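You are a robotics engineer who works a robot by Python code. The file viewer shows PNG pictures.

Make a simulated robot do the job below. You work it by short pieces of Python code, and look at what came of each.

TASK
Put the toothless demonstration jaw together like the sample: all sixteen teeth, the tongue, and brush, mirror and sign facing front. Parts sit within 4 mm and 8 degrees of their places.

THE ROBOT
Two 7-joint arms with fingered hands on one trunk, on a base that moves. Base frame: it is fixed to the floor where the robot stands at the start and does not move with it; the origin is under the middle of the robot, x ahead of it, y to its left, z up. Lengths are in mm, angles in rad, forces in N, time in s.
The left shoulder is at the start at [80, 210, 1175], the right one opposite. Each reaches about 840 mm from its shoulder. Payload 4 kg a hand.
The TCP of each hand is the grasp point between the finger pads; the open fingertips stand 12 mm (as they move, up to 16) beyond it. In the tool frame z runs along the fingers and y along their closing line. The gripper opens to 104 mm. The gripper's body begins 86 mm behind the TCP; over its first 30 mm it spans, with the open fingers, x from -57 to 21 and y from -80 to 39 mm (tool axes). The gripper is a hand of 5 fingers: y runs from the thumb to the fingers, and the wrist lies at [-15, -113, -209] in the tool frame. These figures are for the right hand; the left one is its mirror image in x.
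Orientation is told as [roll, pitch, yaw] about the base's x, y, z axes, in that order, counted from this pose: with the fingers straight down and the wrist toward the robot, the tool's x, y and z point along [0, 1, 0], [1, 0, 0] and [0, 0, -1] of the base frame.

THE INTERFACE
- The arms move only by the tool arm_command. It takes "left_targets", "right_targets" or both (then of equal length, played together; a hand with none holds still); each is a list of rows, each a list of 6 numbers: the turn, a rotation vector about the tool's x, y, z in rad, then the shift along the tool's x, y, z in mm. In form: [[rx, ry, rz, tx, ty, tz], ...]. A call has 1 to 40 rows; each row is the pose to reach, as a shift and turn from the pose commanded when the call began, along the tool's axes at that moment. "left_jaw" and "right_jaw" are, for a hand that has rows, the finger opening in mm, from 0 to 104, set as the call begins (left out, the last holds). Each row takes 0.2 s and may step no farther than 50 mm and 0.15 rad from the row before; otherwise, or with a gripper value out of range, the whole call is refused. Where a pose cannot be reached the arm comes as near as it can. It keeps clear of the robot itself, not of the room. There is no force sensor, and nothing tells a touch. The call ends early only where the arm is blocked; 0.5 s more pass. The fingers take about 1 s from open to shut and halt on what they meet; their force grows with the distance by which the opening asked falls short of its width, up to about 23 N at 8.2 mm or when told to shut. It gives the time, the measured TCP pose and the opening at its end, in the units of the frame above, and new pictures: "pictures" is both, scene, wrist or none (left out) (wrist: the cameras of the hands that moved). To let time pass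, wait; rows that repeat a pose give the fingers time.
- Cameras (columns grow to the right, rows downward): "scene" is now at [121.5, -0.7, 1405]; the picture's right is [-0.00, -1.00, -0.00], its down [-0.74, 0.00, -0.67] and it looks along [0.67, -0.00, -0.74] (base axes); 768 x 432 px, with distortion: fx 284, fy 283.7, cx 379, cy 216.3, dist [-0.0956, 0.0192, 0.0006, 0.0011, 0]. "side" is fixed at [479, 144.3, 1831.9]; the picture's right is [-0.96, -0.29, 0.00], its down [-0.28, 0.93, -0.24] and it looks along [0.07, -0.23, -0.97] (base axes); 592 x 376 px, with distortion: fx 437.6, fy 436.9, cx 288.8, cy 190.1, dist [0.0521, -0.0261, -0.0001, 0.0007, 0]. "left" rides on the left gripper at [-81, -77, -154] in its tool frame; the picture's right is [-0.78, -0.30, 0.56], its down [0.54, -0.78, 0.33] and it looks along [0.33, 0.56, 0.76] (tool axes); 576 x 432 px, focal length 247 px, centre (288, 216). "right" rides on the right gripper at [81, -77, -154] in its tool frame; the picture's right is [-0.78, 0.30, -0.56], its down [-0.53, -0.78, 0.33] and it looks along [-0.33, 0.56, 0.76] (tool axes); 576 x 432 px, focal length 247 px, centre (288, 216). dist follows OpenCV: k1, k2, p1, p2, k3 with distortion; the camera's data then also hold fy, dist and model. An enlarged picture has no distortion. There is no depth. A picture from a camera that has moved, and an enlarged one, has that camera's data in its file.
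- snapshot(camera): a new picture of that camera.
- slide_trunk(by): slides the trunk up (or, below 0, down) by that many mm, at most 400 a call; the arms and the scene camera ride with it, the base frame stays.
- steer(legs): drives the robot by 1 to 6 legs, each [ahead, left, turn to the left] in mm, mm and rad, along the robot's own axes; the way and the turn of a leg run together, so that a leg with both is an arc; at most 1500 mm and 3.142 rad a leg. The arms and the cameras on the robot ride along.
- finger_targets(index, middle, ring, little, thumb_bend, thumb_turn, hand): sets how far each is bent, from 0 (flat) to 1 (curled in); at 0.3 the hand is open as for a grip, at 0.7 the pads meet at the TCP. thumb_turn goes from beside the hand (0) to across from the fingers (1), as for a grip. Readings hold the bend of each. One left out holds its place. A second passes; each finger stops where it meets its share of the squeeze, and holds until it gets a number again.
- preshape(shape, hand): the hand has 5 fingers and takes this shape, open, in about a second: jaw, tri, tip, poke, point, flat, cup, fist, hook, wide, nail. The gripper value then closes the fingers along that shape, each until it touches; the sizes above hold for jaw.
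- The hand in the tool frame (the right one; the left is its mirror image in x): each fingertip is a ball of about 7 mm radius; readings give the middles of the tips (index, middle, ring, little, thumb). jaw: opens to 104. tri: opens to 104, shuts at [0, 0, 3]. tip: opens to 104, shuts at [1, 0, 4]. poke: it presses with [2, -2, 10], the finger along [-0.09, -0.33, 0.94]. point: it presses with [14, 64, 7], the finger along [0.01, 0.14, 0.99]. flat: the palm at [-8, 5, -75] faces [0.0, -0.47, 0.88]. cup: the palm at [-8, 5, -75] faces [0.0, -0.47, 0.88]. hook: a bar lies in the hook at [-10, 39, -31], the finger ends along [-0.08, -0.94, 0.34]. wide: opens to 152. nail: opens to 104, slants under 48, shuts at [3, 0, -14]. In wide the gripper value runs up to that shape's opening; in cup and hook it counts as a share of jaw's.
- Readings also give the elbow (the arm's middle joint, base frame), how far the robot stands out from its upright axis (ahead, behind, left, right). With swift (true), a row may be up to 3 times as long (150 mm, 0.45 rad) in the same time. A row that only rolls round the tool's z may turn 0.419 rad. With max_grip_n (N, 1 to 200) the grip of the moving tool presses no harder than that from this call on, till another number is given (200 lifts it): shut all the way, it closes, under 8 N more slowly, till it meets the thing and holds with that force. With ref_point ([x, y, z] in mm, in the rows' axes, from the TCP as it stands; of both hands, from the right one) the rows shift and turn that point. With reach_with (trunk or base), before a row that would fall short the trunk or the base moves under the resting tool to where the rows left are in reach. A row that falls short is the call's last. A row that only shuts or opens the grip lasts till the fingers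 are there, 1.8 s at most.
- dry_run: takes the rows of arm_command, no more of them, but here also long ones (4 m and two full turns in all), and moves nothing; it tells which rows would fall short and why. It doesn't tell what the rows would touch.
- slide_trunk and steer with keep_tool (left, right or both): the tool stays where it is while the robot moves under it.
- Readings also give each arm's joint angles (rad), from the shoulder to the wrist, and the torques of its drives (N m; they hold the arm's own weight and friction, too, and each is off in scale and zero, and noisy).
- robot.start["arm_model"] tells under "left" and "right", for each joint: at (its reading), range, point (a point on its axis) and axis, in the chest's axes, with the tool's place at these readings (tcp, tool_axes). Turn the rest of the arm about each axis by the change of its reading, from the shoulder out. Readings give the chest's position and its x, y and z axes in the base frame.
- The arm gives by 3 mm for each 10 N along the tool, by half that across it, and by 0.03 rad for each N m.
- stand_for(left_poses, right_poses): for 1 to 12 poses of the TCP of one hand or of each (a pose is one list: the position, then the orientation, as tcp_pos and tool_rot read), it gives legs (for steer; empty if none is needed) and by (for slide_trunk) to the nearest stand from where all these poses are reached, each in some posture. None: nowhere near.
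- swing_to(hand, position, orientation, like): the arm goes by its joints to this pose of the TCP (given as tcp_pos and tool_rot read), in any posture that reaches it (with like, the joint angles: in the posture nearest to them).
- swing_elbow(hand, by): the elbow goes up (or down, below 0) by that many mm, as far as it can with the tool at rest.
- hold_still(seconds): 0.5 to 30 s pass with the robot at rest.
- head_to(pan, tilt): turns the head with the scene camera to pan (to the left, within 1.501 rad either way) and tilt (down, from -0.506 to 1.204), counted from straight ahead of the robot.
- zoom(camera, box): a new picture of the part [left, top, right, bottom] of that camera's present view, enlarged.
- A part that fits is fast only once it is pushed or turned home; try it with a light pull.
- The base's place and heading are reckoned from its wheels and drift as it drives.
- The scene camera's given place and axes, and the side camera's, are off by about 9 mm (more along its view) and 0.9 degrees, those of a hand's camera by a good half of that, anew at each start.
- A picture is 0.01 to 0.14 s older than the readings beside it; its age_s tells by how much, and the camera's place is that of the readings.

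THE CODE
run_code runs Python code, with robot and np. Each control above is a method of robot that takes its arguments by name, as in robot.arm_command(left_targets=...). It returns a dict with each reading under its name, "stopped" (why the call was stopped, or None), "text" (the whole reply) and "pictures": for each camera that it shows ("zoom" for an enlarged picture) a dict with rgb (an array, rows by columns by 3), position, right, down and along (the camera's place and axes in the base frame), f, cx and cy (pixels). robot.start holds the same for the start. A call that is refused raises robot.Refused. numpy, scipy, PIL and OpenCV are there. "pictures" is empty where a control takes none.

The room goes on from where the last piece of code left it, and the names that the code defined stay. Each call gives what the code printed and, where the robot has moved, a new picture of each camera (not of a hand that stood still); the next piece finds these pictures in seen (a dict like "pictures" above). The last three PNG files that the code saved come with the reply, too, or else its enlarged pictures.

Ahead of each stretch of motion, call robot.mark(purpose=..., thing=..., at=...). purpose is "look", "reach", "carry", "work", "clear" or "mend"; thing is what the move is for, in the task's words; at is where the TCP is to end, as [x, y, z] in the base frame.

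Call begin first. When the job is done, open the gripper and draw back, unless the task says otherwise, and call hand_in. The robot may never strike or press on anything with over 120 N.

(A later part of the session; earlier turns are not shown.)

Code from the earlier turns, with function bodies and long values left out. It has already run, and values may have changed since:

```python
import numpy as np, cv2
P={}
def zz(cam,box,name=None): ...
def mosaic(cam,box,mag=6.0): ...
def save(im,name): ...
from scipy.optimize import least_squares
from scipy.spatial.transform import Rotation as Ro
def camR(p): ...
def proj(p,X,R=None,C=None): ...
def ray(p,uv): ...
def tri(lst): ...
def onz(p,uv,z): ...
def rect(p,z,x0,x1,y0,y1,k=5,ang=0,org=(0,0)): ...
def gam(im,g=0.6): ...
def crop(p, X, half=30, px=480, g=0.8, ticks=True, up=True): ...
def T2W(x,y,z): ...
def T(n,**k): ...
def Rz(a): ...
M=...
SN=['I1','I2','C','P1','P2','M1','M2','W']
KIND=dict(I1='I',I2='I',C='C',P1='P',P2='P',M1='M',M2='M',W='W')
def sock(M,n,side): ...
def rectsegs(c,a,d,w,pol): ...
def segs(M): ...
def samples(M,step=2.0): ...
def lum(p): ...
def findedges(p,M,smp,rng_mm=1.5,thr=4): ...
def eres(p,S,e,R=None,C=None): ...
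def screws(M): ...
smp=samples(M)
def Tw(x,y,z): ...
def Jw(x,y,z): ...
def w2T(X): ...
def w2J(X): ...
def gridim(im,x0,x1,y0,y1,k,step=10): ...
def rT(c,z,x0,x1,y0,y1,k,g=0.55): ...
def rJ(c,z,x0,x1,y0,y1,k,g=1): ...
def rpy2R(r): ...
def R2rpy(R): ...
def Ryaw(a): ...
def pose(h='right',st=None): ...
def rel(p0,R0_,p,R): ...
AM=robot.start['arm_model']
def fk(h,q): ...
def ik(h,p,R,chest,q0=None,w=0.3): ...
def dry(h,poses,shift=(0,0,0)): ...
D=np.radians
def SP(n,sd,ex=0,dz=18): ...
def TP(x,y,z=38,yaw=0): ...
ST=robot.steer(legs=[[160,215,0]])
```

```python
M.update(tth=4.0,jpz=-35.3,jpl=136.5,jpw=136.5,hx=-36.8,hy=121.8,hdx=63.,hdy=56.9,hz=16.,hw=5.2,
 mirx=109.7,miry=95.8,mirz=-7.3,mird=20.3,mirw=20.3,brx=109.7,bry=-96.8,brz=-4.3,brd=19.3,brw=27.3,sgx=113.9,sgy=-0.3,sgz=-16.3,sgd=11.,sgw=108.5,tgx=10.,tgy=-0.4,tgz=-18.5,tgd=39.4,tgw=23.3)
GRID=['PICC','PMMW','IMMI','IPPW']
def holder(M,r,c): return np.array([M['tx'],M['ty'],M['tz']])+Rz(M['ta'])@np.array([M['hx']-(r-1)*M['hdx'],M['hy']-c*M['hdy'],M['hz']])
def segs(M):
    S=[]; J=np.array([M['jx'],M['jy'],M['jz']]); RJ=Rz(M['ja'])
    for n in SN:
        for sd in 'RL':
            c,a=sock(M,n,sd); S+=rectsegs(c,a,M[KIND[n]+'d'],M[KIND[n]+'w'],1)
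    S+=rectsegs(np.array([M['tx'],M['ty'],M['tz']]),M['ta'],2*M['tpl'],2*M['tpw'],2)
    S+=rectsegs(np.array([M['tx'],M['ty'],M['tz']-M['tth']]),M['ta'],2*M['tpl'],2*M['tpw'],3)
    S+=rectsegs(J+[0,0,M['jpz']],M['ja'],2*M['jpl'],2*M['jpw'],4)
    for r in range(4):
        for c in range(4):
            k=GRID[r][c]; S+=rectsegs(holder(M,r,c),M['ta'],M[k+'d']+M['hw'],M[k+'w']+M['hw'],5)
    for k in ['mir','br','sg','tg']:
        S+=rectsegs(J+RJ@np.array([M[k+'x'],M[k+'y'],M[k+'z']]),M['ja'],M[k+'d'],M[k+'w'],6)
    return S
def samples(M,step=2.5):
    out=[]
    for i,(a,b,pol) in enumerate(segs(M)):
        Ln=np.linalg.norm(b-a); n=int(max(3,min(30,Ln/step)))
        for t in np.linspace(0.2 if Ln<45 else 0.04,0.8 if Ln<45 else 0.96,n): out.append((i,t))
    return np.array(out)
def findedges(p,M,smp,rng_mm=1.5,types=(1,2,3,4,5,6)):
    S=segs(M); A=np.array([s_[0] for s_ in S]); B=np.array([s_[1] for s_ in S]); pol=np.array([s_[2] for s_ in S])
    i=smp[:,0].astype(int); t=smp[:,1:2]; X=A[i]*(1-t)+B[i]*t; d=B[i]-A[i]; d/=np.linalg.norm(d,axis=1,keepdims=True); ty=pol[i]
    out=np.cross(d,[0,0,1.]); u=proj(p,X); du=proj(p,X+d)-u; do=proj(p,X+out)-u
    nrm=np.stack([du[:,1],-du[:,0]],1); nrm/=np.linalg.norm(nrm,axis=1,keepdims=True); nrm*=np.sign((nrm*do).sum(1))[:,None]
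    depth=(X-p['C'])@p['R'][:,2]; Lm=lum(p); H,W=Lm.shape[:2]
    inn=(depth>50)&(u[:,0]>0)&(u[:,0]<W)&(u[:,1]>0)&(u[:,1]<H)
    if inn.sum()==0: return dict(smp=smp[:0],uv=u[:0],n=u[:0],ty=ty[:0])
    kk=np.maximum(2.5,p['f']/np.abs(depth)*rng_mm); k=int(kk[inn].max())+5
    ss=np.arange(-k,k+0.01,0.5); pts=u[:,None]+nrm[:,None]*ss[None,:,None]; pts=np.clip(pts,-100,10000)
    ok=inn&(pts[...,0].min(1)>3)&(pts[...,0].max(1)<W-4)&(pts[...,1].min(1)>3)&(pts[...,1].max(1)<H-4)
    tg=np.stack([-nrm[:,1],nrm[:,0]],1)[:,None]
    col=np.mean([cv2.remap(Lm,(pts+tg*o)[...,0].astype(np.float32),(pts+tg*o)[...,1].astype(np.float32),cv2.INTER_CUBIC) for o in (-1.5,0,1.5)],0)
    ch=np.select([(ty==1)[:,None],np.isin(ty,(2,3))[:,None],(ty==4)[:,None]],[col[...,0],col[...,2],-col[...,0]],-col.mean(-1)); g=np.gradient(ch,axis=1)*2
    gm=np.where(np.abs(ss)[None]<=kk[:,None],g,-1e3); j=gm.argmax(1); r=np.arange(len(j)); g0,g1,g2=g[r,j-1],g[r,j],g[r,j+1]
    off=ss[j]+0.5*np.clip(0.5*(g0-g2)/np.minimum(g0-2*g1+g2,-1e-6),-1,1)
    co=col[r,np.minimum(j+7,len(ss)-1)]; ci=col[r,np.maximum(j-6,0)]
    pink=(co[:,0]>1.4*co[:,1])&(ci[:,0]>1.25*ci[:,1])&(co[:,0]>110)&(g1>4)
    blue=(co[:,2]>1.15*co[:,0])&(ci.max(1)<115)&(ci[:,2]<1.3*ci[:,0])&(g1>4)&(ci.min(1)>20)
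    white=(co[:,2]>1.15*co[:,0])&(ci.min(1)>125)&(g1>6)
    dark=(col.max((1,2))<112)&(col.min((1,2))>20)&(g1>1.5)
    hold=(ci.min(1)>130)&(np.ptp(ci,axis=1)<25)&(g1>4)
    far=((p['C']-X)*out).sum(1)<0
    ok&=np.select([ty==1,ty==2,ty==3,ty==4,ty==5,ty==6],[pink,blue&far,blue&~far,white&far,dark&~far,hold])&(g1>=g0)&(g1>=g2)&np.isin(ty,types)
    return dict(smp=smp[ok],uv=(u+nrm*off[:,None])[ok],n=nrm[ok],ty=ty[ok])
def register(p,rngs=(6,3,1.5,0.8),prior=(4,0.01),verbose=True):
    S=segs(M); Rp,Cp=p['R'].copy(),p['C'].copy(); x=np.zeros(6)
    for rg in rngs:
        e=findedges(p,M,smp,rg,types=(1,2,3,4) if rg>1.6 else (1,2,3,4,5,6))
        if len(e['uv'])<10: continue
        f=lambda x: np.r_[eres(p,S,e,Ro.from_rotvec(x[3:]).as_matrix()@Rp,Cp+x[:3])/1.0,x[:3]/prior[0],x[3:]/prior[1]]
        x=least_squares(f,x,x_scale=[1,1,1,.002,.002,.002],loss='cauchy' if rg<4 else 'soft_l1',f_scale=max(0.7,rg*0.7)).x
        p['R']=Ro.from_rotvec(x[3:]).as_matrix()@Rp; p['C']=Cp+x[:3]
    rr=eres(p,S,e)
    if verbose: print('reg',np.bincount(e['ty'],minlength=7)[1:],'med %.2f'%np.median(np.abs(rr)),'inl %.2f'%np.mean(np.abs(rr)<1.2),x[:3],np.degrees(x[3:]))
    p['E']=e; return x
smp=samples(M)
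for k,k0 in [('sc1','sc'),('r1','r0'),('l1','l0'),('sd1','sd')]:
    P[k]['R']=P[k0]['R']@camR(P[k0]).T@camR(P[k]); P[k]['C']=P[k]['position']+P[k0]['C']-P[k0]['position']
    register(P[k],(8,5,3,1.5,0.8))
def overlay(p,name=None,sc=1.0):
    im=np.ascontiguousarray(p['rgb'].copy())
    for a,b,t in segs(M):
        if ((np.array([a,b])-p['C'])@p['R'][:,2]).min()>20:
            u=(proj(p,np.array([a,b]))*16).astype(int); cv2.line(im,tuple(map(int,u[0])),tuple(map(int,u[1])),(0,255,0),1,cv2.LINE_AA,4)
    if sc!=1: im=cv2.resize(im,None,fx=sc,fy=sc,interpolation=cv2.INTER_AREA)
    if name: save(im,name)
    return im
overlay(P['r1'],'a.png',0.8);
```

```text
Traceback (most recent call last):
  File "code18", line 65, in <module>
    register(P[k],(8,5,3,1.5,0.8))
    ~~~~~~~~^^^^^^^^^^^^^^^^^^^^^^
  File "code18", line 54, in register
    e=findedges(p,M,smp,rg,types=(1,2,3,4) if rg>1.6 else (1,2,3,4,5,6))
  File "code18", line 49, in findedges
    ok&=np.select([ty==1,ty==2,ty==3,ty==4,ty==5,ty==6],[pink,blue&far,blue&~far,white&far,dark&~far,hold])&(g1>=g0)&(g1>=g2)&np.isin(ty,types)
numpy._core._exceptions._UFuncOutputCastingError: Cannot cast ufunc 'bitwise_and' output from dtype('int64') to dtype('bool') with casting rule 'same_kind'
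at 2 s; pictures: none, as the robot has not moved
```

```python
def findedges(p,M,smp,rng_mm=1.5,types=(1,2,3,4,5,6)):
    S=segs(M); A=np.array([s_[0] for s_ in S]); B=np.array([s_[1] for s_ in S]); pol=np.array([s_[2] for s_ in S])
    i=smp[:,0].astype(int); t=smp[:,1:2]; X=A[i]*(1-t)+B[i]*t; d=B[i]-A[i]; d/=np.linalg.norm(d,axis=1,keepdims=True); ty=pol[i]
    out=np.cross(d,[0,0,1.]); u=proj(p,X); du=proj(p,X+d)-u; do=proj(p,X+out)-u
    nrm=np.stack([du[:,1],-du[:,0]],1); nrm/=np.linalg.norm(nrm,axis=1,keepdims=True); nrm*=np.sign((nrm*do).sum(1))[:,None]
    depth=(X-p['C'])@p['R'][:,2]; Lm=lum(p); H,W=Lm.shape[:2]
    inn=(depth>50)&(u[:,0]>0)&(u[:,0]<W)&(u[:,1]>0)&(u[:,1]<H)
    if inn.sum()==0: return dict(smp=smp[:0],uv=u[:0],n=u[:0],ty=ty[:0])
    kk=np.maximum(2.5,p['f']/np.abs(depth)*rng_mm); k=int(kk[inn].max())+5; kk=np.minimum(kk,k-5)
    ss=np.arange(-k,k+0.01,0.5); pts=u[:,None]+nrm[:,None]*ss[None,:,None]; pts=np.clip(pts,-100,10000)
    ok=inn&(pts[...,0].min(1)>3)&(pts[...,0].max(1)<W-4)&(pts[...,1].min(1)>3)&(pts[...,1].max(1)<H-4)
    tg=np.stack([-nrm[:,1],nrm[:,0]],1)[:,None]
    col=np.mean([cv2.remap(Lm,(pts+tg*o)[...,0].astype(np.float32),(pts+tg*o)[...,1].astype(np.float32),cv2.INTER_CUBIC) for o in (-1.5,0,1.5)],0)
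    ch=np.select([(ty==1)[:,None],np.isin(ty,(2,3))[:,None],(ty==4)[:,None]],[col[...,0],col[...,2],-col[...,0]],-col.mean(-1)); g=np.gradient(ch,axis=1)*2
    gm=np.where(np.abs(ss)[None]<=kk[:,None],g,-1e3); j=gm.argmax(1); r=np.arange(len(j)); g0,g1,g2=g[r,j-1],g[r,j],g[r,j+1]
    off=ss[j]+0.5*np.clip(0.5*(g0-g2)/np.minimum(g0-2*g1+g2,-1e-6),-1,1)
    co=col[r,np.minimum(j+7,len(ss)-1)]; ci=col[r,np.maximum(j-6,0)]
    pink=(co[:,0]>1.4*co[:,1])&(ci[:,0]>1.25*ci[:,1])&(co[:,0]>110)&(g1>4)
    blue=(co[:,2]>1.15*co[:,0])&(ci.max(1)<115)&(ci[:,2]<1.3*ci[:,0])&(g1>4)&(ci.min(1)>20)
    white=(co[:,2]>1.15*co[:,0])&(ci.min(1)>125)&(g1>6)
    dark=(col.max((1,2))<112)&(col.min((1,2))>20)&(g1>1.5)
    hold=(ci.min(1)>130)&(np.ptp(ci,axis=1)<25)&(g1>4)
    far=((p['C']-X)*out).sum(1)<0
    ok&=np.select([ty==1,ty==2,ty==3,ty==4,ty==5,ty==6],[pink,blue&far,blue&~far,white&far,dark&~far,hold],False)&(g1>=g0)&(g1>=g2)&np.isin(ty,types)
    return dict(smp=smp[ok],uv=(u+nrm*off[:,None])[ok],n=nrm[ok],ty=ty[ok])
for k,k0 in [('sc1','sc'),('r1','r0'),('l1','l0'),('sd1','sd')]:
    P[k]['R']=P[k0]['R']@camR(P[k0]).T@camR(P[k]); P[k]['C']=P[k]['position']+P[k0]['C']-P[k0]['position']
    register(P[k],(8,5,3,1.5,0.8))
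def overlay(p,name=None,sc=1.0):
    im=np.ascontiguousarray(p['rgb'].copy())
    for a,b,t in segs(M):
        if ((np.array([a,b])-p['C'])@p['R'][:,2]).min()>20:
            u=(proj(p,np.array([a,b]))*16).astype(int); cv2.line(im,tuple(map(int,u[0])),tuple(map(int,u[1])),(0,255,0),1,cv2.LINE_AA,4)
    if sc!=1: im=cv2.resize(im,None,fx=sc,fy=sc,interpolation=cv2.INTER_AREA)
    if name: save(im,name)
    return im
def bundle(keys,free,its=(1.5,1.0,0.7)):
    for rg in its:
        E={c:findedges(P[c],M,smp,rg) for c in keys}; n=len(keys)
        base={c:(P[c]['R'].copy(),P[c]['C'].copy()) for c in keys}; m0=np.array([M[k] for k in free])
        def res(x):
            m=dict(M); m.update(zip(free,x[6*n:])); S=segs(m); r=[]
            for i,c in enumerate(keys):
                d=x[6*i:6*i+6]; R=Ro.from_rotvec(d[3:]).as_matrix()@base[c][0]; C=base[c][1]+d[:3]
                r+=[eres(P[c],S,E[c],R,C),d[:3]/5,d[3:]/0.01]
            r.append((x[6*n:]-m0)/3); r.append([(m['Wy']-M['Wy'])/0.01,(m['Wx']-M['Wx'])/0.01])
            return np.concatenate(r)
        sol=least_squares(res,np.r_[np.zeros(6*n),m0],x_scale='jac',loss='cauchy',f_scale=0.7,max_nfev=15)
        M.update(zip(free,sol.x[6*n:]))
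        for i,c in enumerate(keys):
            d=sol.x[6*i:6*i+6]; P[c]['R']=Ro.from_rotvec(d[3:]).as_matrix()@base[c][0]; P[c]['C']=base[c][1]+d[:3]; P[c]['E']=E[c]
    for c in keys:
        rr=eres(P[c],segs(M),E[c]); print(c,np.bincount(E[c]['ty'],minlength=7)[1:],'med %.2f'%np.median(np.abs(rr)),P[c]['C']-P[c]['position'],np.degrees(Ro.from_matrix(P[c]['R']@camR(P[c]).T).as_rotvec()))
    print({k:round(float(np.degrees(v) if k.endswith('a') else v),2) for k,v in M.items()})
M['jpl2']=0
FREE=[k for k in M if k not in('jx','jy','jz','ja','jsl','jsw','jsz','tsl','tsw','tsz','jpx','jpl2')]
bundle(['sc','sd','r0','l0','sc1','r1','l1','sd1'],FREE)
overlay(P['r1'],'a.png',0.8);
```

```text
reg [380  36  60  84 114 177] med 0.39 inl 0.81 [ 2.56  2.61 -0.24] [-0.08  0.01  0.21]
reg [74 64  0 15 78 87] med 0.48 inl 0.74 [ 1.24 -0.47 -0.76] [ 0.09 -0.29  0.15]
reg [137   0   0  28   0 115] med 0.48 inl 0.71 [ 0.6  10.37 -2.68] [-0.74 -0.2  -0.14]
reg [380   0  10  63   0 182] med 0.27 inl 0.90 [-3.08  5.69 -0.14] [-0.31 -0.17 -0.08]
sc [378  69  30  41 121 151] med 0.14 [1.94 4.43 5.05] [ 0.12 -0.07  0.19]
sd [255  53  60  74  43 182] med 0.12 [ 2.17  1.1  -2.74] [ 0.27 -0.25 -0.4 ]
r0 [  0  46  23   4 163  34] med 0.21 [-4.07 -1.76  5.2 ] [-0.04 -0.55 -0.08]
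l0 [378  14  34  84  81 182] med 0.18 [ 1.63  0.53 -6.11] [-0.26 -0.1   0.31]
sc1 [377  36  60  84 136 147] med 0.15 [3.87 6.16 5.31] [ 0.12 -0.07  0.42]
r1 [79 69  0 22 76 86] med 0.17 [ 0.52 -0.69  5.26] [-0.1 -0.5  0.1]
l1 [136   0   0  28   0 119] med 0.27 [ 2.59  4.96 -7.42] [-0.23 -0.19  0.37]
sd1 [380   0  10  75   0 182] med 0.13 [ 1.23  1.9  -3.14] [ 0.23 -0.31 -0.4 ]
{'jx': 659.09, 'jy': 224.34, 'ja': -1.42, 'jz': 856.6, 'tx': 711.01, 'ty': -132.6, 'ta': -1.43, 'tz': 815.09, 'jpz': -35.54, 'jpw': 137.07, 'jpl': 137.03, 'tpw': 162.4, 'tpl': 203.03, 'jpx': 0.0, 'Wx': 58.41, 'Wy': -92.72, 'Wa': 79.1, 'Wd': 15.29, 'Ww': 19.53, 'M2x': 27.22, 'M2y': -86.32, 'M2a': 77.83, 'Md': 20.32, 'Mw': 24.61, 'M1x': -6.46, 'M1y': -78.15, 'M1a': 74.72, 'P2x': -34.16, 'P2y': -69.26, 'P2a': 68.98, 'Pd': 19.52, 'Pw': 12.45, 'P1x': -55.51, 'P1y': -59.39, 'P1a': 60.68, 'Cx': -74.41, 'Cy': -45.97, 'Ca': 47.84, 'Cd': 14.49, 'Cw': 14.44, 'I2x': -88.2, 'I2y': -29.3, 'I2a': 30.67, 'Id': 13.56, 'Iw': 10.35, 'I1x': -95.5, 'I1y': -10.21, 'I1a': 10.71, 'jsl': 127.94, 'jsw': 128.09, 'jsz': -34.2, 'tsl': 194.22, 'tsw': 153.05, 'tsz': 1.0, 'tth': 3.98, 'hx': -35.67, 'hy': 121.96, 'hdx': 63.5, 'hdy': 56.83, 'hz': 16.27, 'hw': 4.56, 'mirx': 109.52, 'miry': 96.46, 'mirz': -8.14, 'mird': 20.02, 'mirw': 20.13, 'brx': 109.45, 'bry': -96.55, 'brz': -4.07, 'brd': 19.16, 'brw': 27.41, 'sgx': 113.7, 'sgy': -0.01, 'sgz': -16.55, 'sgd': 11.05, 'sgw': 108.57, 'tgx': 10.08, 'tgy': 0.01, 'tgz': -19.67, 'tgd': 39.38, 'tgw': 23.23, 'jpl2': 0.0}
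at 2 s; pictures: a.png
```

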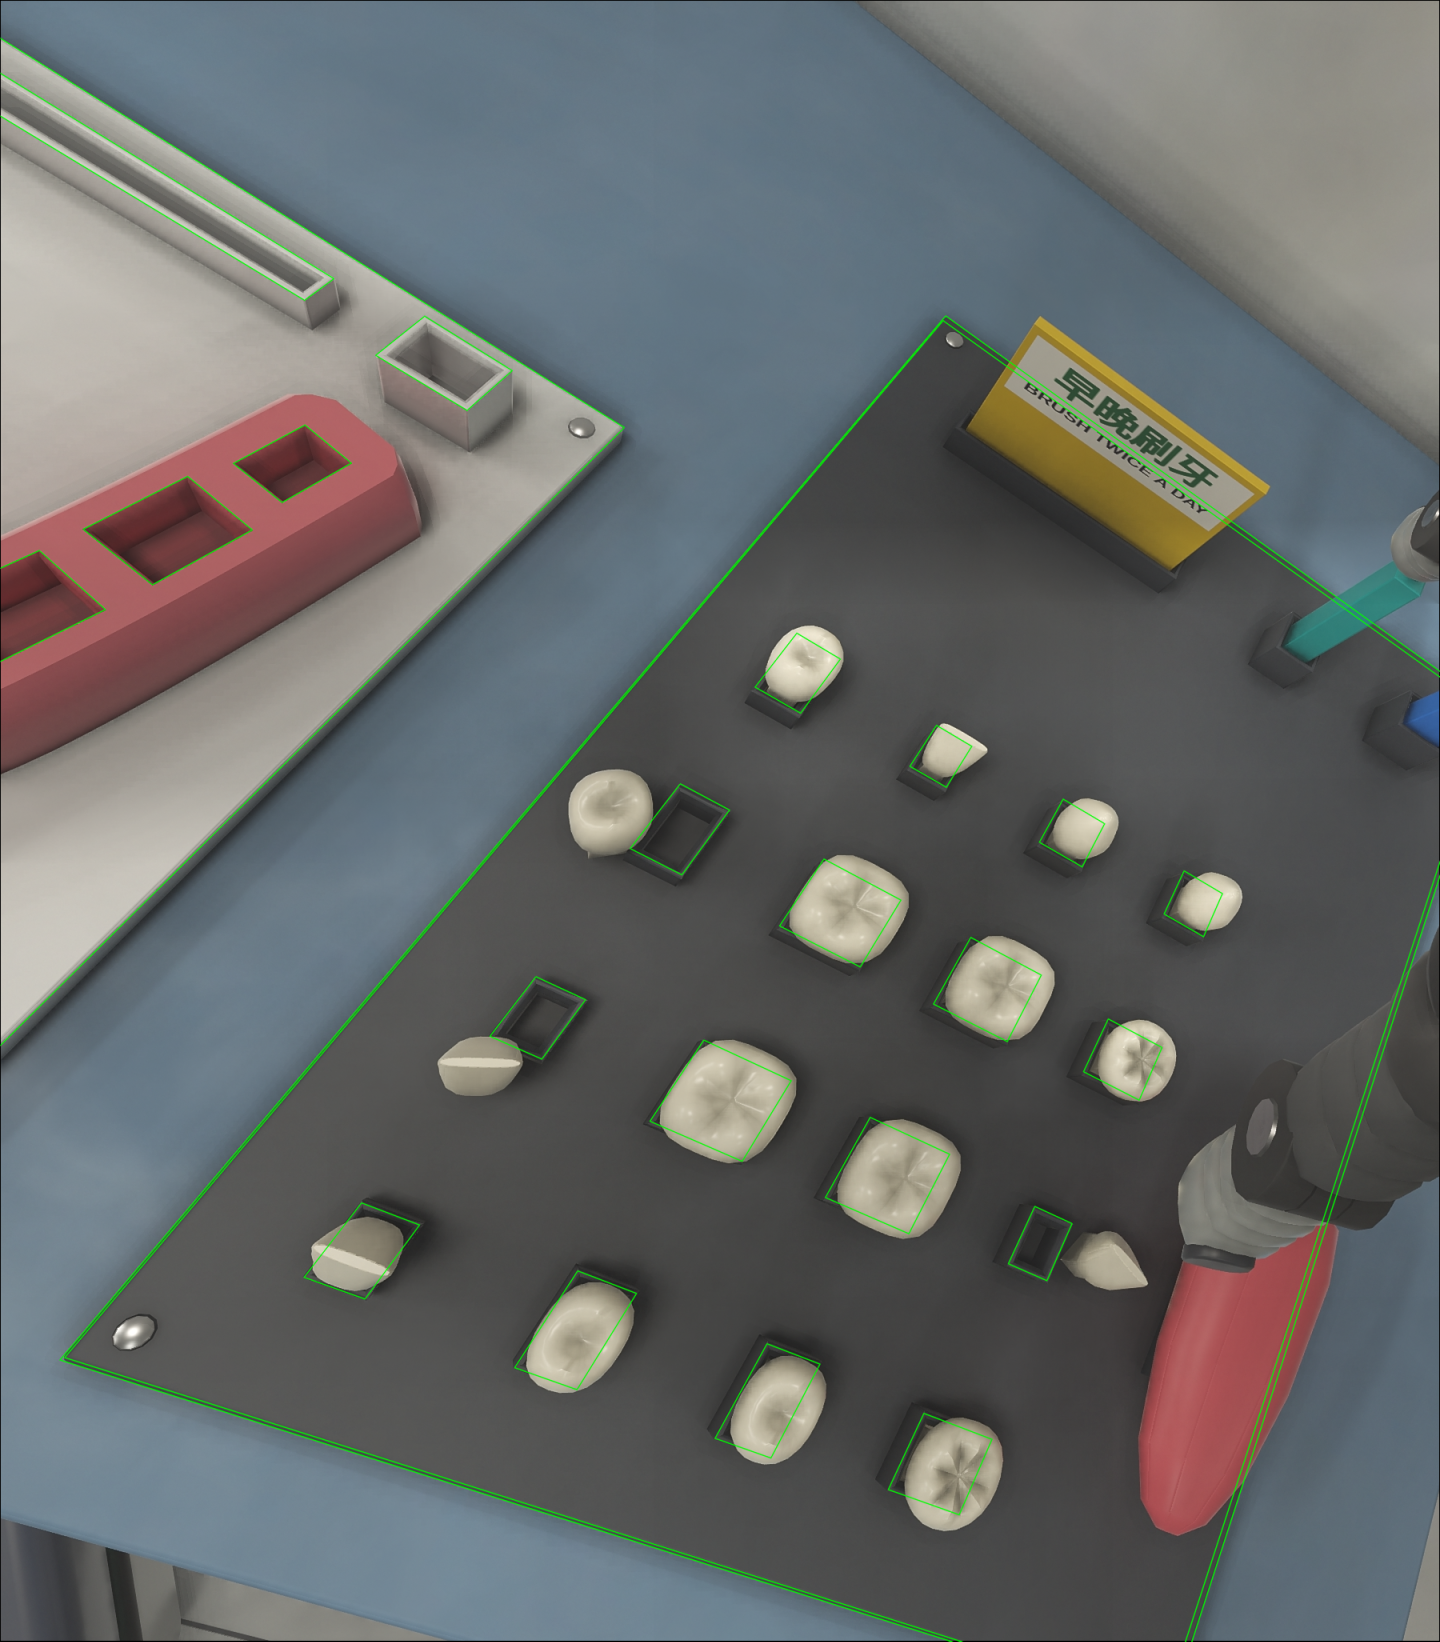

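```python
from scipy.spatial import ConvexHull
NA=32; FR=np.array([0,0.1,0.25,0.45,0.65,0.82,0.94,1.0])
# shape: z0 (crown base), z1 (top), a[k], b[k], n, pegd, pegw, pegz
SH={'I':dict(z0=20,z1=48,a=[6,7.5,8,7,5,3,1.5,0.8],b=[5,7,8,8.7,9,9,9,8.7],n=2.4,pd=11.5,pw=8.2,pz=2.2),
    'C':dict(z0=20,z1=53,a=[7,9,10.5,10.5,8.5,5.5,2.5,0.8],b=[7,9,10.5,10.5,9,6,3,0.8],n=2.3,pd=12.5,pw=12.5,pz=2.2),
    'P':dict(z0=20,z1=46,a=[9,11.5,12.7,13,12.5,11,9,6],b=[7,9.5,10.7,11,10.7,9.5,6,2],n=2.4,pd=17.5,pw=10.5,pz=2.2),
    'M':dict(z0=20,z1=43,a=[11,13.5,15,15.5,15,14,12,9],b=[13,15,16.5,17,16.5,15.5,13,10],n=3.0,pd=18.3,pw=22.6,pz=2.2),
    'W':dict(z0=20,z1=42,a=[9,11.5,13,13.5,13,12,10,7],b=[10,12,13.5,14,13.5,12.5,10,7],n=2.2,pd=13.3,pw=17.5,pz=2.2)}
def shvec(s): return np.r_[s['z0'],s['z1'],s['a'],s['b'],s['n'],s['pd'],s['pw'],s['pz']].astype(float)
def shdict(v): return dict(z0=v[0],z1=v[1],a=v[2:10],b=v[10:18],n=v[18],pd=v[19],pw=v[20],pz=v[21])
def verts(s):
    th=np.arange(NA)*2*np.pi/NA; c,sn=np.cos(th),np.sin(th); r=(np.abs(c)**s['n']+np.abs(sn)**s['n'])**(-1/s['n'])
    V=np.concatenate([np.stack([a*r*c,b*r*sn,np.full(NA,s['z0']+f*(s['z1']-s['z0']))],1) for a,b,f in zip(s['a'],s['b'],FR)])
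    Pg=np.array([[sx*s['pd']/2,sy*s['pw']/2,z] for z in (s['pz'],s['z0']+1) for sx,sy in [(1,1),(-1,1),(-1,-1),(1,-1)]])
    return np.vstack([V,Pg])
NC=NA*8
def toothy(c):
    c=np.maximum(c,1); return (c[...,0]>95)&(c[...,2]/c[...,1]<0.945)&(c[...,0]/c[...,1]<1.17)&(c[...,0]/c[...,1]>0.93)
def sil(p,Vw,rng_mm=1.5,step_mm=1.2,parts=None,test=None):
    test=test or toothy
    u=proj(p,Vw); Lm=lum(p); H,W=Lm.shape[:2]; dep=((Vw.mean(0)-p['C'])@p['R'])[2]
    emp=dict(i=np.zeros(0,int),j=np.zeros(0,int),t=np.zeros(0),uv=np.zeros((0,2)),n=np.zeros((0,2)),part=np.zeros(0,int))
    if dep<40 or u[:,0].max()<0 or u[:,1].max()<0 or u[:,0].min()>W or u[:,1].min()>H: return emp
    ppm=p['f']/dep; I=[];J=[];Tt=[];Pt=[]
    parts=parts or [np.arange(NC),np.arange(NC,len(Vw))]; hulls=[]
    for pi,idx in enumerate(parts):
        h=idx[ConvexHull(u[idx]).vertices]; hulls.append(u[h].astype(np.float32)); hn=np.roll(h,-1); ln=np.linalg.norm(u[hn]-u[h],axis=1); cum=np.r_[0,np.cumsum(ln)]
        ss=np.arange(0.3,cum[-1],step_mm*ppm); k=np.searchsorted(cum,ss)-1
        I+=list(h[k]);J+=list(hn[k]);Tt+=list((ss-cum[k])/ln[k]);Pt+=[pi]*len(k)
    I,J,Tt,Pt=map(np.array,(I,J,Tt,Pt)); q=u[I]*(1-Tt[:,None])+u[J]*Tt[:,None]; d=u[J]-u[I]; d/=np.linalg.norm(d,axis=1,keepdims=True); nrm=np.stack([d[:,1],-d[:,0]],1)
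    ok=np.array([all(cv2.pointPolygonTest(hulls[o],(float(a[0]),float(a[1])),True)<-0.3*ppm for o in range(len(parts)) if o!=b) for a,b in zip(q,Pt)])
    kk=max(2.5,rng_mm*ppm); k=int(kk)+5; ss=np.arange(-k,k+0.01,0.5); pts=q[:,None]+nrm[:,None]*ss[None,:,None]
    ok&=(pts[...,0].min(1)>3)&(pts[...,0].max(1)<W-4)&(pts[...,1].min(1)>3)&(pts[...,1].max(1)<H-4)
    col=cv2.remap(Lm,pts[...,0].astype(np.float32),pts[...,1].astype(np.float32),cv2.INTER_CUBIC)
    g=np.linalg.norm(np.gradient(col,axis=1)*2,axis=2); tt=test(col)
    good=np.roll(tt,6,1)&~np.roll(tt,-6,1)&(np.roll(col,-6,1).max(-1)>15)&(np.abs(ss)[None]<=kk)
    j=np.where(good,g,-1).argmax(1); j=np.clip(j,1,len(ss)-2); r=np.arange(len(j)); g0,g1,g2=g[r,j-1],g[r,j],g[r,j+1]
    ok&=good[r,j]&(g1>5)&(g1>=g0)&(g1>=g2)
    off=ss[j]+0.5*np.clip(0.5*(g0-g2)/np.minimum(g0-2*g1+g2,-1e-6),-1,1)
    return dict(i=I[ok],j=J[ok],t=Tt[ok],uv=(q+nrm*off[:,None])[ok],n=nrm[ok],part=Pt[ok],ppm=ppm)
def sres(p,Vw,e):
    if len(e['i'])==0: return np.zeros(0)
    X=Vw[e['i']]*(1-e['t'][:,None])+Vw[e['j']]*e['t'][:,None]
    return ((proj(p,X)-e['uv'])*e['n']).sum(1)/e['ppm']
def drawobj(p,Vw,im=None,parts=None,col=(0,255,0)):
    im=np.ascontiguousarray(p['rgb'].copy()) if im is None else im; u=proj(p,Vw)
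    for idx in parts or [np.arange(NC),np.arange(NC,len(Vw))]:
        h=idx[ConvexHull(u[idx]).vertices]; cv2.polylines(im,[(u[h]*16).astype(np.int32)],True,col,1,cv2.LINE_AA,4)
    return im
TE={}
for r in range(4):
    for c in range(4):
        h=holder(M,r,c); TE[r,c]=np.array([h[0],h[1],M['ta']])
TE[1,0]=np.array([671.2,9.1,D(37.7)]); TE[2,0]=np.array([598.3,-3.7,D(21.5)]); TE[2,3]=np.array([613,-198,D(-22)])
def place(V,t): return V@Rz(t[2]).T+[t[0],t[1],M['tz']]
VIEWS=['sc','sd','r0','l0','sc1','r1']
for kind in 'ICPMW':
    ids=[k for k in TE if GRID[k[0]][k[1]]==kind]; v00=shvec(SH[kind])
    for rg in (2.5,1.5,1.0,0.6):
        V=verts(SH[kind]); E={(k,c):sil(P[c],place(V,TE[k]),rg) for k in ids for c in VIEWS}
        for (k,c),e in E.items():   # drop peg points hidden in a holder
            if k not in [(1,0),(2,0),(2,3)] and len(e['i']):
                z=V[e['i'],2]*(1-e['t'])+V[e['j'],2]*e['t']; keep=(e['part']==0)|(z>17)
                for f_ in ('i','j','t','uv','n','part'): e[f_]=e[f_][keep]
        def res(x):
            s_=shdict(x[:22]); V=verts(s_); r=[(x[:22]-v00)/np.r_[0.3,3,[3]*16,1,0.5,0.5,1]*0.1,np.diff(s_['a'],2)*0.03,np.diff(s_['b'],2)*0.03]
            for n_,k in enumerate(ids):
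                Vw=place(V,x[22+3*n_:25+3*n_]); r+=[sres(P[c],Vw,E[k,c]) for c in VIEWS]; r.append([(x[24+3*n_]-TE[k][2])*2])
            return np.concatenate(r)
        sol=least_squares(res,np.r_[shvec(SH[kind]),np.concatenate([TE[k] for k in ids])],loss='cauchy',f_scale=max(0.15,rg*0.25),x_scale='jac',max_nfev=12)
        SH[kind]=shdict(sol.x[:22])
        for n_,k in enumerate(ids): TE[k]=sol.x[22+3*n_:25+3*n_]
    print(kind,len(sol.fun),np.median(np.abs(sol.fun)).round(3),{a:np.round(b,1) for a,b in SH[kind].items()})
    for k in ids: print('   ',k,TE[k][:2],TE[k][:2]-holder(M,*k)[:2],np.degrees(TE[k][2]).round(1))
im=np.ascontiguousarray(P['r0']['rgb'].copy())
for k in TE: drawobj(P['r0'],place(verts(SH[GRID[k[0]][k[1]]]),TE[k]),im)
save(im[420:1450,:1250],'a.png')
```

```text
I 1185 0.059 {'z0': np.float64(19.9), 'z1': np.float64(48.7), 'a': array([6.7, 7.4, 7.6, 7.1, 4.9, 3.5, 1.5, 1.1]), 'b': array([6.6, 7. , 7.6, 8.2, 8.9, 9. , 9.1, 8.6]), 'n': np.float64(2.9), 'pd': np.float64(11.1), 'pw': np.float64(8.1), 'pz': np.float64(3.4)}
    (0, 1) [738.97 -68.23] [-1.49 -0.05] -1.5
    (2, 0) [598.4   -3.85] [-16.51   4.36] 20.8
    (2, 3) [ 612.81 -198.17] [  2.14 -19.52] -22.5
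    (3, 0) [551.65  -6.79] [ 0.22 -0.16] -1.6
C 620 0.062 {'z0': np.float64(20.5), 'z1': np.float64(53.2), 'a': array([ 8.4,  9.6, 10.2, 10.2,  8.4,  4.9,  2.7,  0.8]), 'b': array([ 8.2,  9.6, 10.2, 10.3,  8.3,  5.4,  2.6,  0.5]), 'n': np.float64(2.3), 'pd': np.float64(12.8), 'pw': np.float64(12.0), 'pz': np.float64(2.2)}
    (0, 2) [ 737.54 -125.06] [-1.5  -0.06] -2.4
    (0, 3) [ 736.15 -181.95] [-1.48 -0.14] -3.9
P 1330 0.054 {'z0': np.float64(18.8), 'z1': np.float64(44.1), 'a': array([ 9.2, 10.7, 11.9, 12.2, 12.1, 10.8,  9.4,  6.8]), 'b': array([ 6.7,  8.2, 10.1, 10.5, 10.6,  9.4,  6.3,  2.5]), 'n': np.float64(2.4), 'pd': np.float64(17.1), 'pw': np.float64(10.2), 'pz': np.float64(3.3)}
    (0, 0) [740.4  -11.41] [-1.47 -0.05] -1.6
    (1, 0) [670.85   9.1 ] [-7.54 18.89] 37.9
    (3, 1) [550.19 -63.6 ] [ 0.17 -0.16] -1.6
    (3, 2) [ 548.78 -120.42] [ 0.17 -0.16] -1.8
M 2066 0.088 {'z0': np.float64(20.4), 'z1': np.float64(42.5), 'a': array([11.5, 13.5, 15. , 15.3, 15. , 13.6, 11.3,  9. ]), 'b': array([13. , 14.5, 15.9, 16.2, 16. , 14.9, 13.5, 11. ]), 'n': np.float64(3.1), 'pd': np.float64(18.0), 'pw': np.float64(4.4), 'pz': np.float64(2.2)}
    (1, 1) [676.13 -66.72] [-0.85 -0.12] -1.0
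    (1, 2) [ 674.69 -123.55] [-0.88 -0.14] -1.3
    (2, 1) [613.2 -65.2] [-0.3  -0.18] -1.4
    (2, 2) [ 611.76 -122.01] [-0.33 -0.17] -1.5
W 595 0.071 {'z0': np.float64(22.3), 'z1': np.float64(38.0), 'a': array([10.1, 12.3, 13.1, 13.4, 13.2, 12.2, 12.4, 10.6]), 'b': array([10.7, 12.3, 13.1, 13.4, 13.2, 12.3, 11. ,  9.8]), 'n': np.float64(2.2), 'pd': np.float64(13.1), 'pw': np.float64(17.1), 'pz': np.float64(2.2)}
    (1, 3) [ 673.21 -180.37] [-0.94 -0.14] -0.4
    (3, 3) [ 547.34 -177.26] [ 0.15 -0.18] -1.1
at 2 s; pictures: a.png
```

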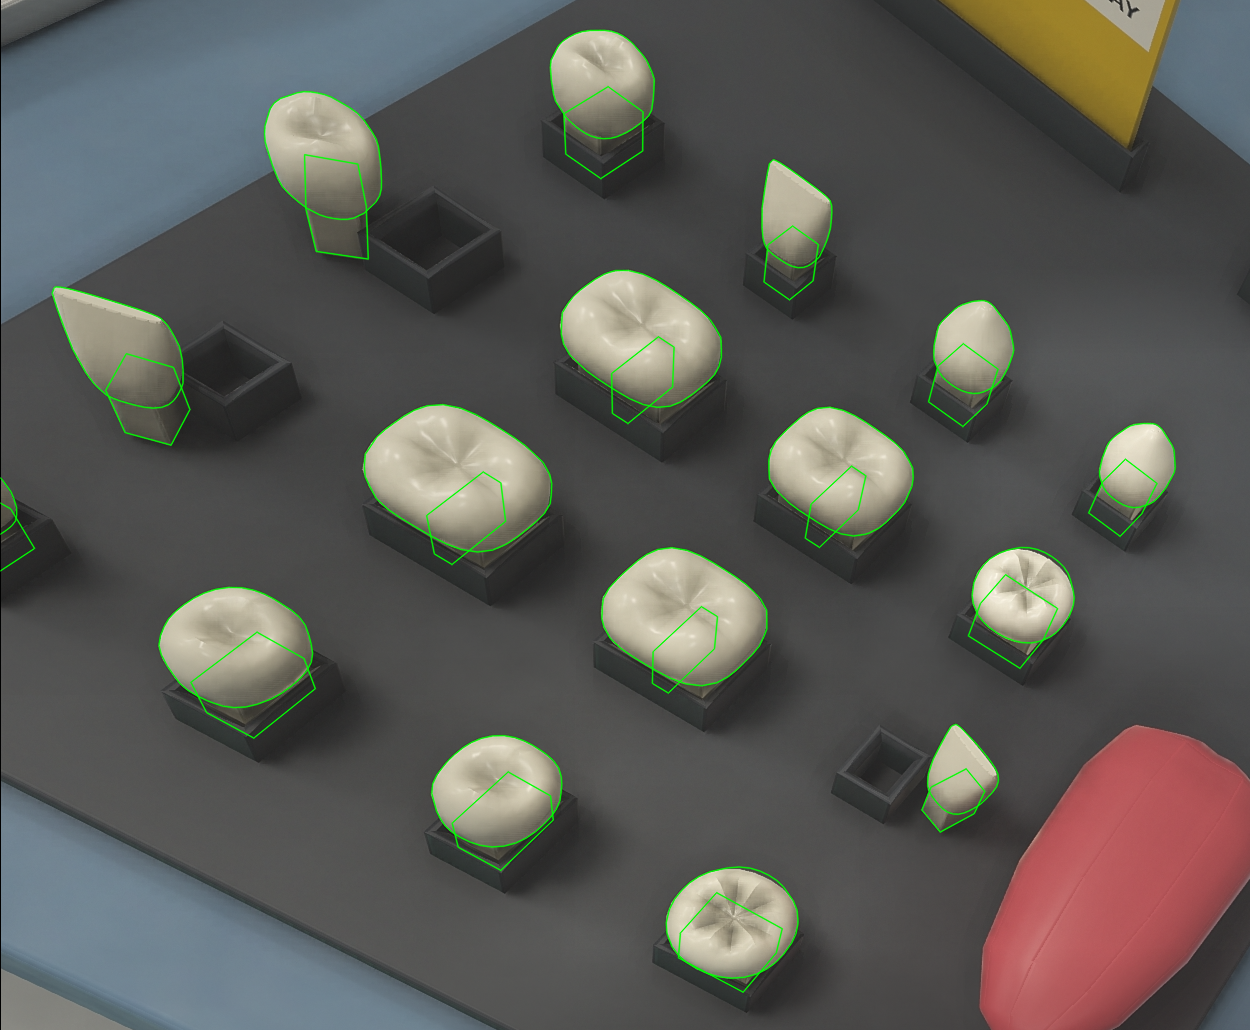

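```python
for k in SH: SH[k]['pz']=3.3
SH['M']['pw']=22.3; SH['C']['pd']=SH['C']['pw']=12.15; SH['W'].update(z0=20.5,z1=38.5,a=np.array([9.5,12.0,13.1,13.4,13.2,12.0,10.5,8.5]),b=np.array([10.,12.0,13.1,13.4,13.2,12.0,10.3,8.5]))
M.update(hx=-36.54,hdx=62.95,hy=121.83)
bundle(['sc','sd','r0','l0','sc1','r1','l1','sd1'],['hz','hw'],(0.8,))
# nominal camera mounts
MNT={}
for h,k in [('right','r1'),('left','l1')]:
    p,R=pose(h); MNT[h]=(R.T@(P[k]['position']-p),R.T@camR(P[k])); print(h,MNT[h][0]); print(np.round(MNT[h][1].T,4).tolist())
rng=np.random.default_rng(0); ch=np.array(ST['chest position']); best=[]
pts=np.array([sock(M,n,s_)[0]+[0,0,z] for n in ['I1','C','P2','W'] for s_ in 'LR' for z in (0,50)]+[Jw(110,96,0),Jw(110,-96,0),Jw(110,96,60)])
for it in range(6000):
    rpy=rng.uniform([-0.9,-1.0,-1.6],[0.5,0.3,0.3]); R=rpy2R(rpy); C=rng.uniform([470,480,1000],[600,600,1080]); p=C-R@MNT['left'][0]
    body=p+np.array([[x,y,z] for x in(-24,58) for y in(-68,74) for z in(11,-100)])@R.T
    if body[:,1].min()<465 or body[:,2].min()<915 or body[:,0].max()>760: continue
    uv=proj(dict(R=R@MNT['left'][1],C=C,position=C,f=246.6,cx=288,cy=216),pts)
    if uv[:,0].max()>550 or uv[:,1].min()<25 or uv[:,1].max()>400 or not np.all((uv[:,0]>345)|((uv[:,1]<140)&(uv[:,0]>120))): continue
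    q,e,mg,el=ik('left',p,R,ch)
    if e<0.5 and el[2]>930: best.append((min(mg,0.35)-np.linalg.norm(C-Jw(-20,0,0))/1000,mg,p,rpy,C,el))
    if len(best)>120: break
best.sort(key=lambda b:-b[0])
for b in best[:8]: print(np.round(b[1],2),*b[2:])
```

```text
sc [379  69  30  41 127 153] med 0.14 [1.94 4.37 5.07] [ 0.13 -0.07  0.19]
sd [255  53  60  74  61 182] med 0.13 [ 2.35  1.15 -2.72] [ 0.27 -0.24 -0.39]
r0 [  0  46  23   4 160  34] med 0.31 [-4.42 -2.6   4.36] [ 0.04 -0.62 -0.05]
l0 [378  14  34  84  87 182] med 0.20 [ 1.69  0.55 -6.11] [-0.27 -0.09  0.33]
sc1 [377  36  60  84 103 147] med 0.13 [3.76 6.2  5.05] [ 0.12 -0.09  0.42]
r1 [79 69  0 22 97 86] med 0.21 [ 0.7  -0.73  5.34] [-0.1  -0.48  0.11]
l1 [137   0   0  28   0 119] med 0.26 [ 2.5   4.93 -7.44] [-0.22 -0.2   0.37]
sd1 [380   0  10  75   0 182] med 0.13 [ 1.27  1.91 -3.12] [ 0.23 -0.31 -0.4 ]
{'jx': 659.09, 'jy': 224.34, 'ja': -1.42, 'jz': 856.6, 'tx': 711.01, 'ty': -132.6, 'ta': -1.43, 'tz': 815.09, 'jpz': -35.54, 'jpw': 137.07, 'jpl': 137.03, 'tpw': 162.4, 'tpl': 203.03, 'jpx': 0.0, 'Wx': 58.41, 'Wy': -92.72, 'Wa': 79.1, 'Wd': 15.29, 'Ww': 19.53, 'M2x': 27.22, 'M2y': -86.32, 'M2a': 77.83, 'Md': 20.32, 'Mw': 24.61, 'M1x': -6.46, 'M1y': -78.15, 'M1a': 74.72, 'P2x': -34.16, 'P2y': -69.26, 'P2a': 68.98, 'Pd': 19.52, 'Pw': 12.45, 'P1x': -55.51, 'P1y': -59.39, 'P1a': 60.68, 'Cx': -74.41, 'Cy': -45.97, 'Ca': 47.84, 'Cd': 14.49, 'Cw': 14.44, 'I2x': -88.2, 'I2y': -29.3, 'I2a': 30.67, 'Id': 13.56, 'Iw': 10.35, 'I1x': -95.5, 'I1y': -10.21, 'I1a': 10.71, 'jsl': 127.94, 'jsw': 128.09, 'jsz': -34.2, 'tsl': 194.22, 'tsw': 153.05, 'tsz': 1.0, 'tth': 3.98, 'hx': -36.54, 'hy': 121.83, 'hdx': 62.95, 'hdy': 56.83, 'hz': 15.58, 'hw': 4.44, 'mirx': 109.52, 'miry': 96.46, 'mirz': -8.14, 'mird': 20.02, 'mirw': 20.13, 'brx': 109.45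, 'bry': -96.55, 'brz': -4.07, 'brd': 19.16, 'brw': 27.41, 'sgx': 113.7, 'sgy': -0.01, 'sgz': -16.55, 'sgd': 11.05, 'sgw': 108.57, 'tgx': 10.08, 'tgy': 0.01, 'tgz': -19.67, 'tgd': 39.38, 'tgw': 23.23, 'jpl2': 0.0}
right [  81.9   -77.04 -154.13]
[[-0.7764, 0.2972, -0.5557], [-0.535, -0.7769, 0.3319], [-0.3331, 0.555, 0.7622]]
left [ -79.69  -77.23 -156.55]
[[-0.7779, -0.296, 0.5543], [0.5329, -0.7783, 0.3322], [0.333, 0.5538, 0.7632]]
at 2 s; pictures: none, as the robot has not moved
```

```python
MNT['right']=(np.array([81.,-77,-154]),MNT['right'][1]); MNT['left']=(np.array([-81.,-77,-154]),MNT['left'][1])
rg=np.array(AM['left']['range']); mid=rg.mean(1); hw=(rg[:,1]-rg[:,0])/2
def evalq(q):
    p,R,jp=fk('left',q); p=p+ch; jp=jp+ch; C=p+R@MNT['left'][0]
    body=p+np.array([[x,y,z] for x in(-24,58) for y in(-68,74) for z in(11,-100)])@R.T
    uv=proj(dict(R=R@MNT['left'][1],C=C,position=C,f=246.6,cx=288,cy=216),pts)
    return p,R,C,body,uv,jp
def cost(q,Ct):
    p,R,C,body,uv,jp=evalq(q); h=lambda x:np.maximum(0,x)
    return np.r_[(C-Ct)*0.1,h(470-body[:,1]),h(920-body[:,2]),h(body[:,0]-750),h(uv[:,0]-545),h(30-uv[:,1]),h(uv[:,1]-400),h(np.minimum(345-uv[:,0],uv[:,1]-135)),h(940-jp[3,2]),h(jp[5,2]*-1+960),h(np.abs(q-mid)-(hw-0.2))*100,(q-np.array(ST['left_joint angles']))*1.0]
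out=[]
for Ct in [(520,520,1040),(470,500,1050),(580,560,1050)]:
  for t in range(4):
    s_=least_squares(cost,np.array(ST['left_joint angles'])*0.9+rng.normal(0,0.3*(t>0),7),args=(np.array(Ct),),max_nfev=80)
    p,R,C,body,uv,jp=evalq(s_.x); print(Ct,round(s_.cost,1),'p',p.round(),'rpy',R2rpy(R),'C',C.round(),'el',jp[3].round(),s_.x,uv.min(0).round(),uv.max(0).round()); out.append((s_.cost,p,R))
```

```text
(520, 520, 1040) 44.8 p [582. 507. 958.] rpy [-0.52 -0.   -0.15] C [ 506.  523. 1131.] el [ 208.  688. 1029.] [ 1.63  1.08 -1.36  1.86  1.59 -1.22  0.13] [348.  89.] [545. 210.]
(520, 520, 1040) 558.4 p [ 156.  529. 1047.] rpy [1.79 0.33 2.36] C [328. 546. 967.] el [ 255.  697. 1307.] [ 1.48  1.97 -2.52  2.15  2.15 -1.98  1.55] [-3. 24.] [203. 143.]
(520, 520, 1040) 35.6 p [606. 523. 950.] rpy [-0.35 -0.01 -0.4 ] C [ 524.  531. 1122.] el [273. 662. 990.] [ 1.37  0.94 -1.07  1.7   1.43 -1.51 -0.17] [328.  30.] [545. 156.]
(520, 520, 1040) 33.9 p [604. 523. 951.] rpy [-0.33 -0.03 -0.4 ] C [ 518.  530. 1121.] el [306. 603. 940.] [ 1.16  0.72 -0.69  1.73  1.19 -1.76 -0.25] [328.  30.] [545. 155.]
(470, 500, 1050) 30.0 p [559. 511. 951.] rpy [-0.36  0.   -0.22] C [ 479.  507. 1123.] el [ 196.  687. 1031.] [ 1.68  1.09 -1.37  1.96  1.51 -1.27  0.08] [334.  30.] [545. 161.]
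(470, 500, 1050) 46.6 p [539. 502. 962.] rpy [-0.41  0.12 -0.09] C [ 483.  495. 1143.] el [ 195.  692. 1040.] [ 1.68  1.12 -1.34  2.03  1.49 -1.36  0.34] [345.  35.] [545. 172.]
(470, 500, 1050) 67.9 p [512. 509. 977.] rpy [-0.61  0.23  0.22] C [ 472.  523. 1163.] el [208. 612. 940.] [ 1.67  0.71 -0.98  2.12  1.31 -1.78  0.58] [385.  85.] [544. 231.]
(470, 500, 1050) 27.5 p [553. 511. 951.] rpy [-0.35 -0.02 -0.21] C [ 469.  504. 1122.] el [201. 656. 984.] [ 1.67  0.9  -1.25  2.01  1.38 -1.43  0.05] [335.  30.] [545. 159.]
(580, 560, 1050) 32.1 p [668. 504. 974.] rpy [-0.98 -0.    0.18] C [ 576.  572. 1127.] el [238. 657. 982.] [ 1.51  0.89 -1.27  1.64  1.66 -1.02  0.34] [362. 225.] [532. 400.]
(580, 560, 1050) 29.1 p [673. 499. 982.] rpy [-1.05 -0.11  0.11] C [ 572.  581. 1120.] el [255. 627. 951.] [ 1.42  0.76 -1.09  1.57  1.69 -1.13  0.16] [345. 235.] [513. 400.]
(580, 560, 1050) 29.1 p [669. 501. 976.] rpy [-1.09 -0.    0.15] C [ 577.  587. 1119.] el [257. 614. 940.] [ 1.4   0.71 -1.02  1.58  1.6  -1.2   0.28] [345. 232.] [497. 400.]
(580, 560, 1050) 25.5 p [651. 544. 952.] rpy [-0.25 -0.12 -0.63] C [ 549.  568. 1111.] el [321. 648. 987.] [ 1.17  0.94 -0.86  1.45  1.43 -1.58 -0.55] [327.  30.] [545. 139.]
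at 2 s; pictures: none, as the robot has not moved
```

```python
robot.mark(purpose='reach',thing='first tooth',at=[612,-122,848])
ST=robot.preshape(shape='tip',hand='right')
print(ST['text'])
```

```text
time_s: 3.2
left_tcp_pos: [707.8, 449.0, 1138.8]
left_tool_rot: [0.001, 0.002, 0.002]
left_finger_gap: 103.8
left_shape: jaw
left_bend: [0.3, 0.3, 0.3, 0.3, 0.3, 0.97]
left_fingertips: [[-6.2, 58.0, 2.5], [10.3, 59.2, 4.3], [28.1, 59.9, -0.6], [43.3, 58.2, -19.2], [0.4, -59.4, 2.1]]
left_joint angles: [0.52, 1.346, -0.534, 1.59, 0.717, -2.016, 0.403]
left_joint torques: [-0.04, 13.38, 2.5, 1.13, -0.22, 0.59, -0.03]
left_elbow: [482.5, 577.1, 1089.8]
right_tcp_pos: [662.1, -100.8, 1112.2]
right_tool_rot: [-0.001, 0.001, 0.002]
right_finger_gap: 97.7
right_shape: tip
right_bend: [0.31, 0.92, 0.94, 0.92, 0.33, 0.97]
right_fingertips: [[-0.4, 57.8, 2.1], [-8.8, -3.8, -46.2], [-25.7, -7.3, -53.3], [-35.8, -9.5, -55.3], [-0.7, -59.3, 1.5]]
right_joint angles: [0.798, 1.227, -0.499, 1.73, 0.838, -2.016, 0.257]
right_joint torques: [-1.3, 16.97, 3.67, 1.12, -0.35, 0.75, -0.06]
right_elbow: [428.1, -197.0, 1056.9]
trunk travel left (down, up): [-550.0, 290.0]
robot x, y, heading: [158.5, 215.7, -0.001]
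stands out: [622.0, 270.0, 434.0, 486.0]
chest position: [165.1, 215.9, 1174.6]
chest axes: [[1.0, 0.0018, -0.0028], [-0.0018, 1.0, 0.0003], [0.0028, -0.0003, 1.0]]
head pan, tilt: [-0.003, 0.836]
at 3 s; pictures: scene, right, side
```

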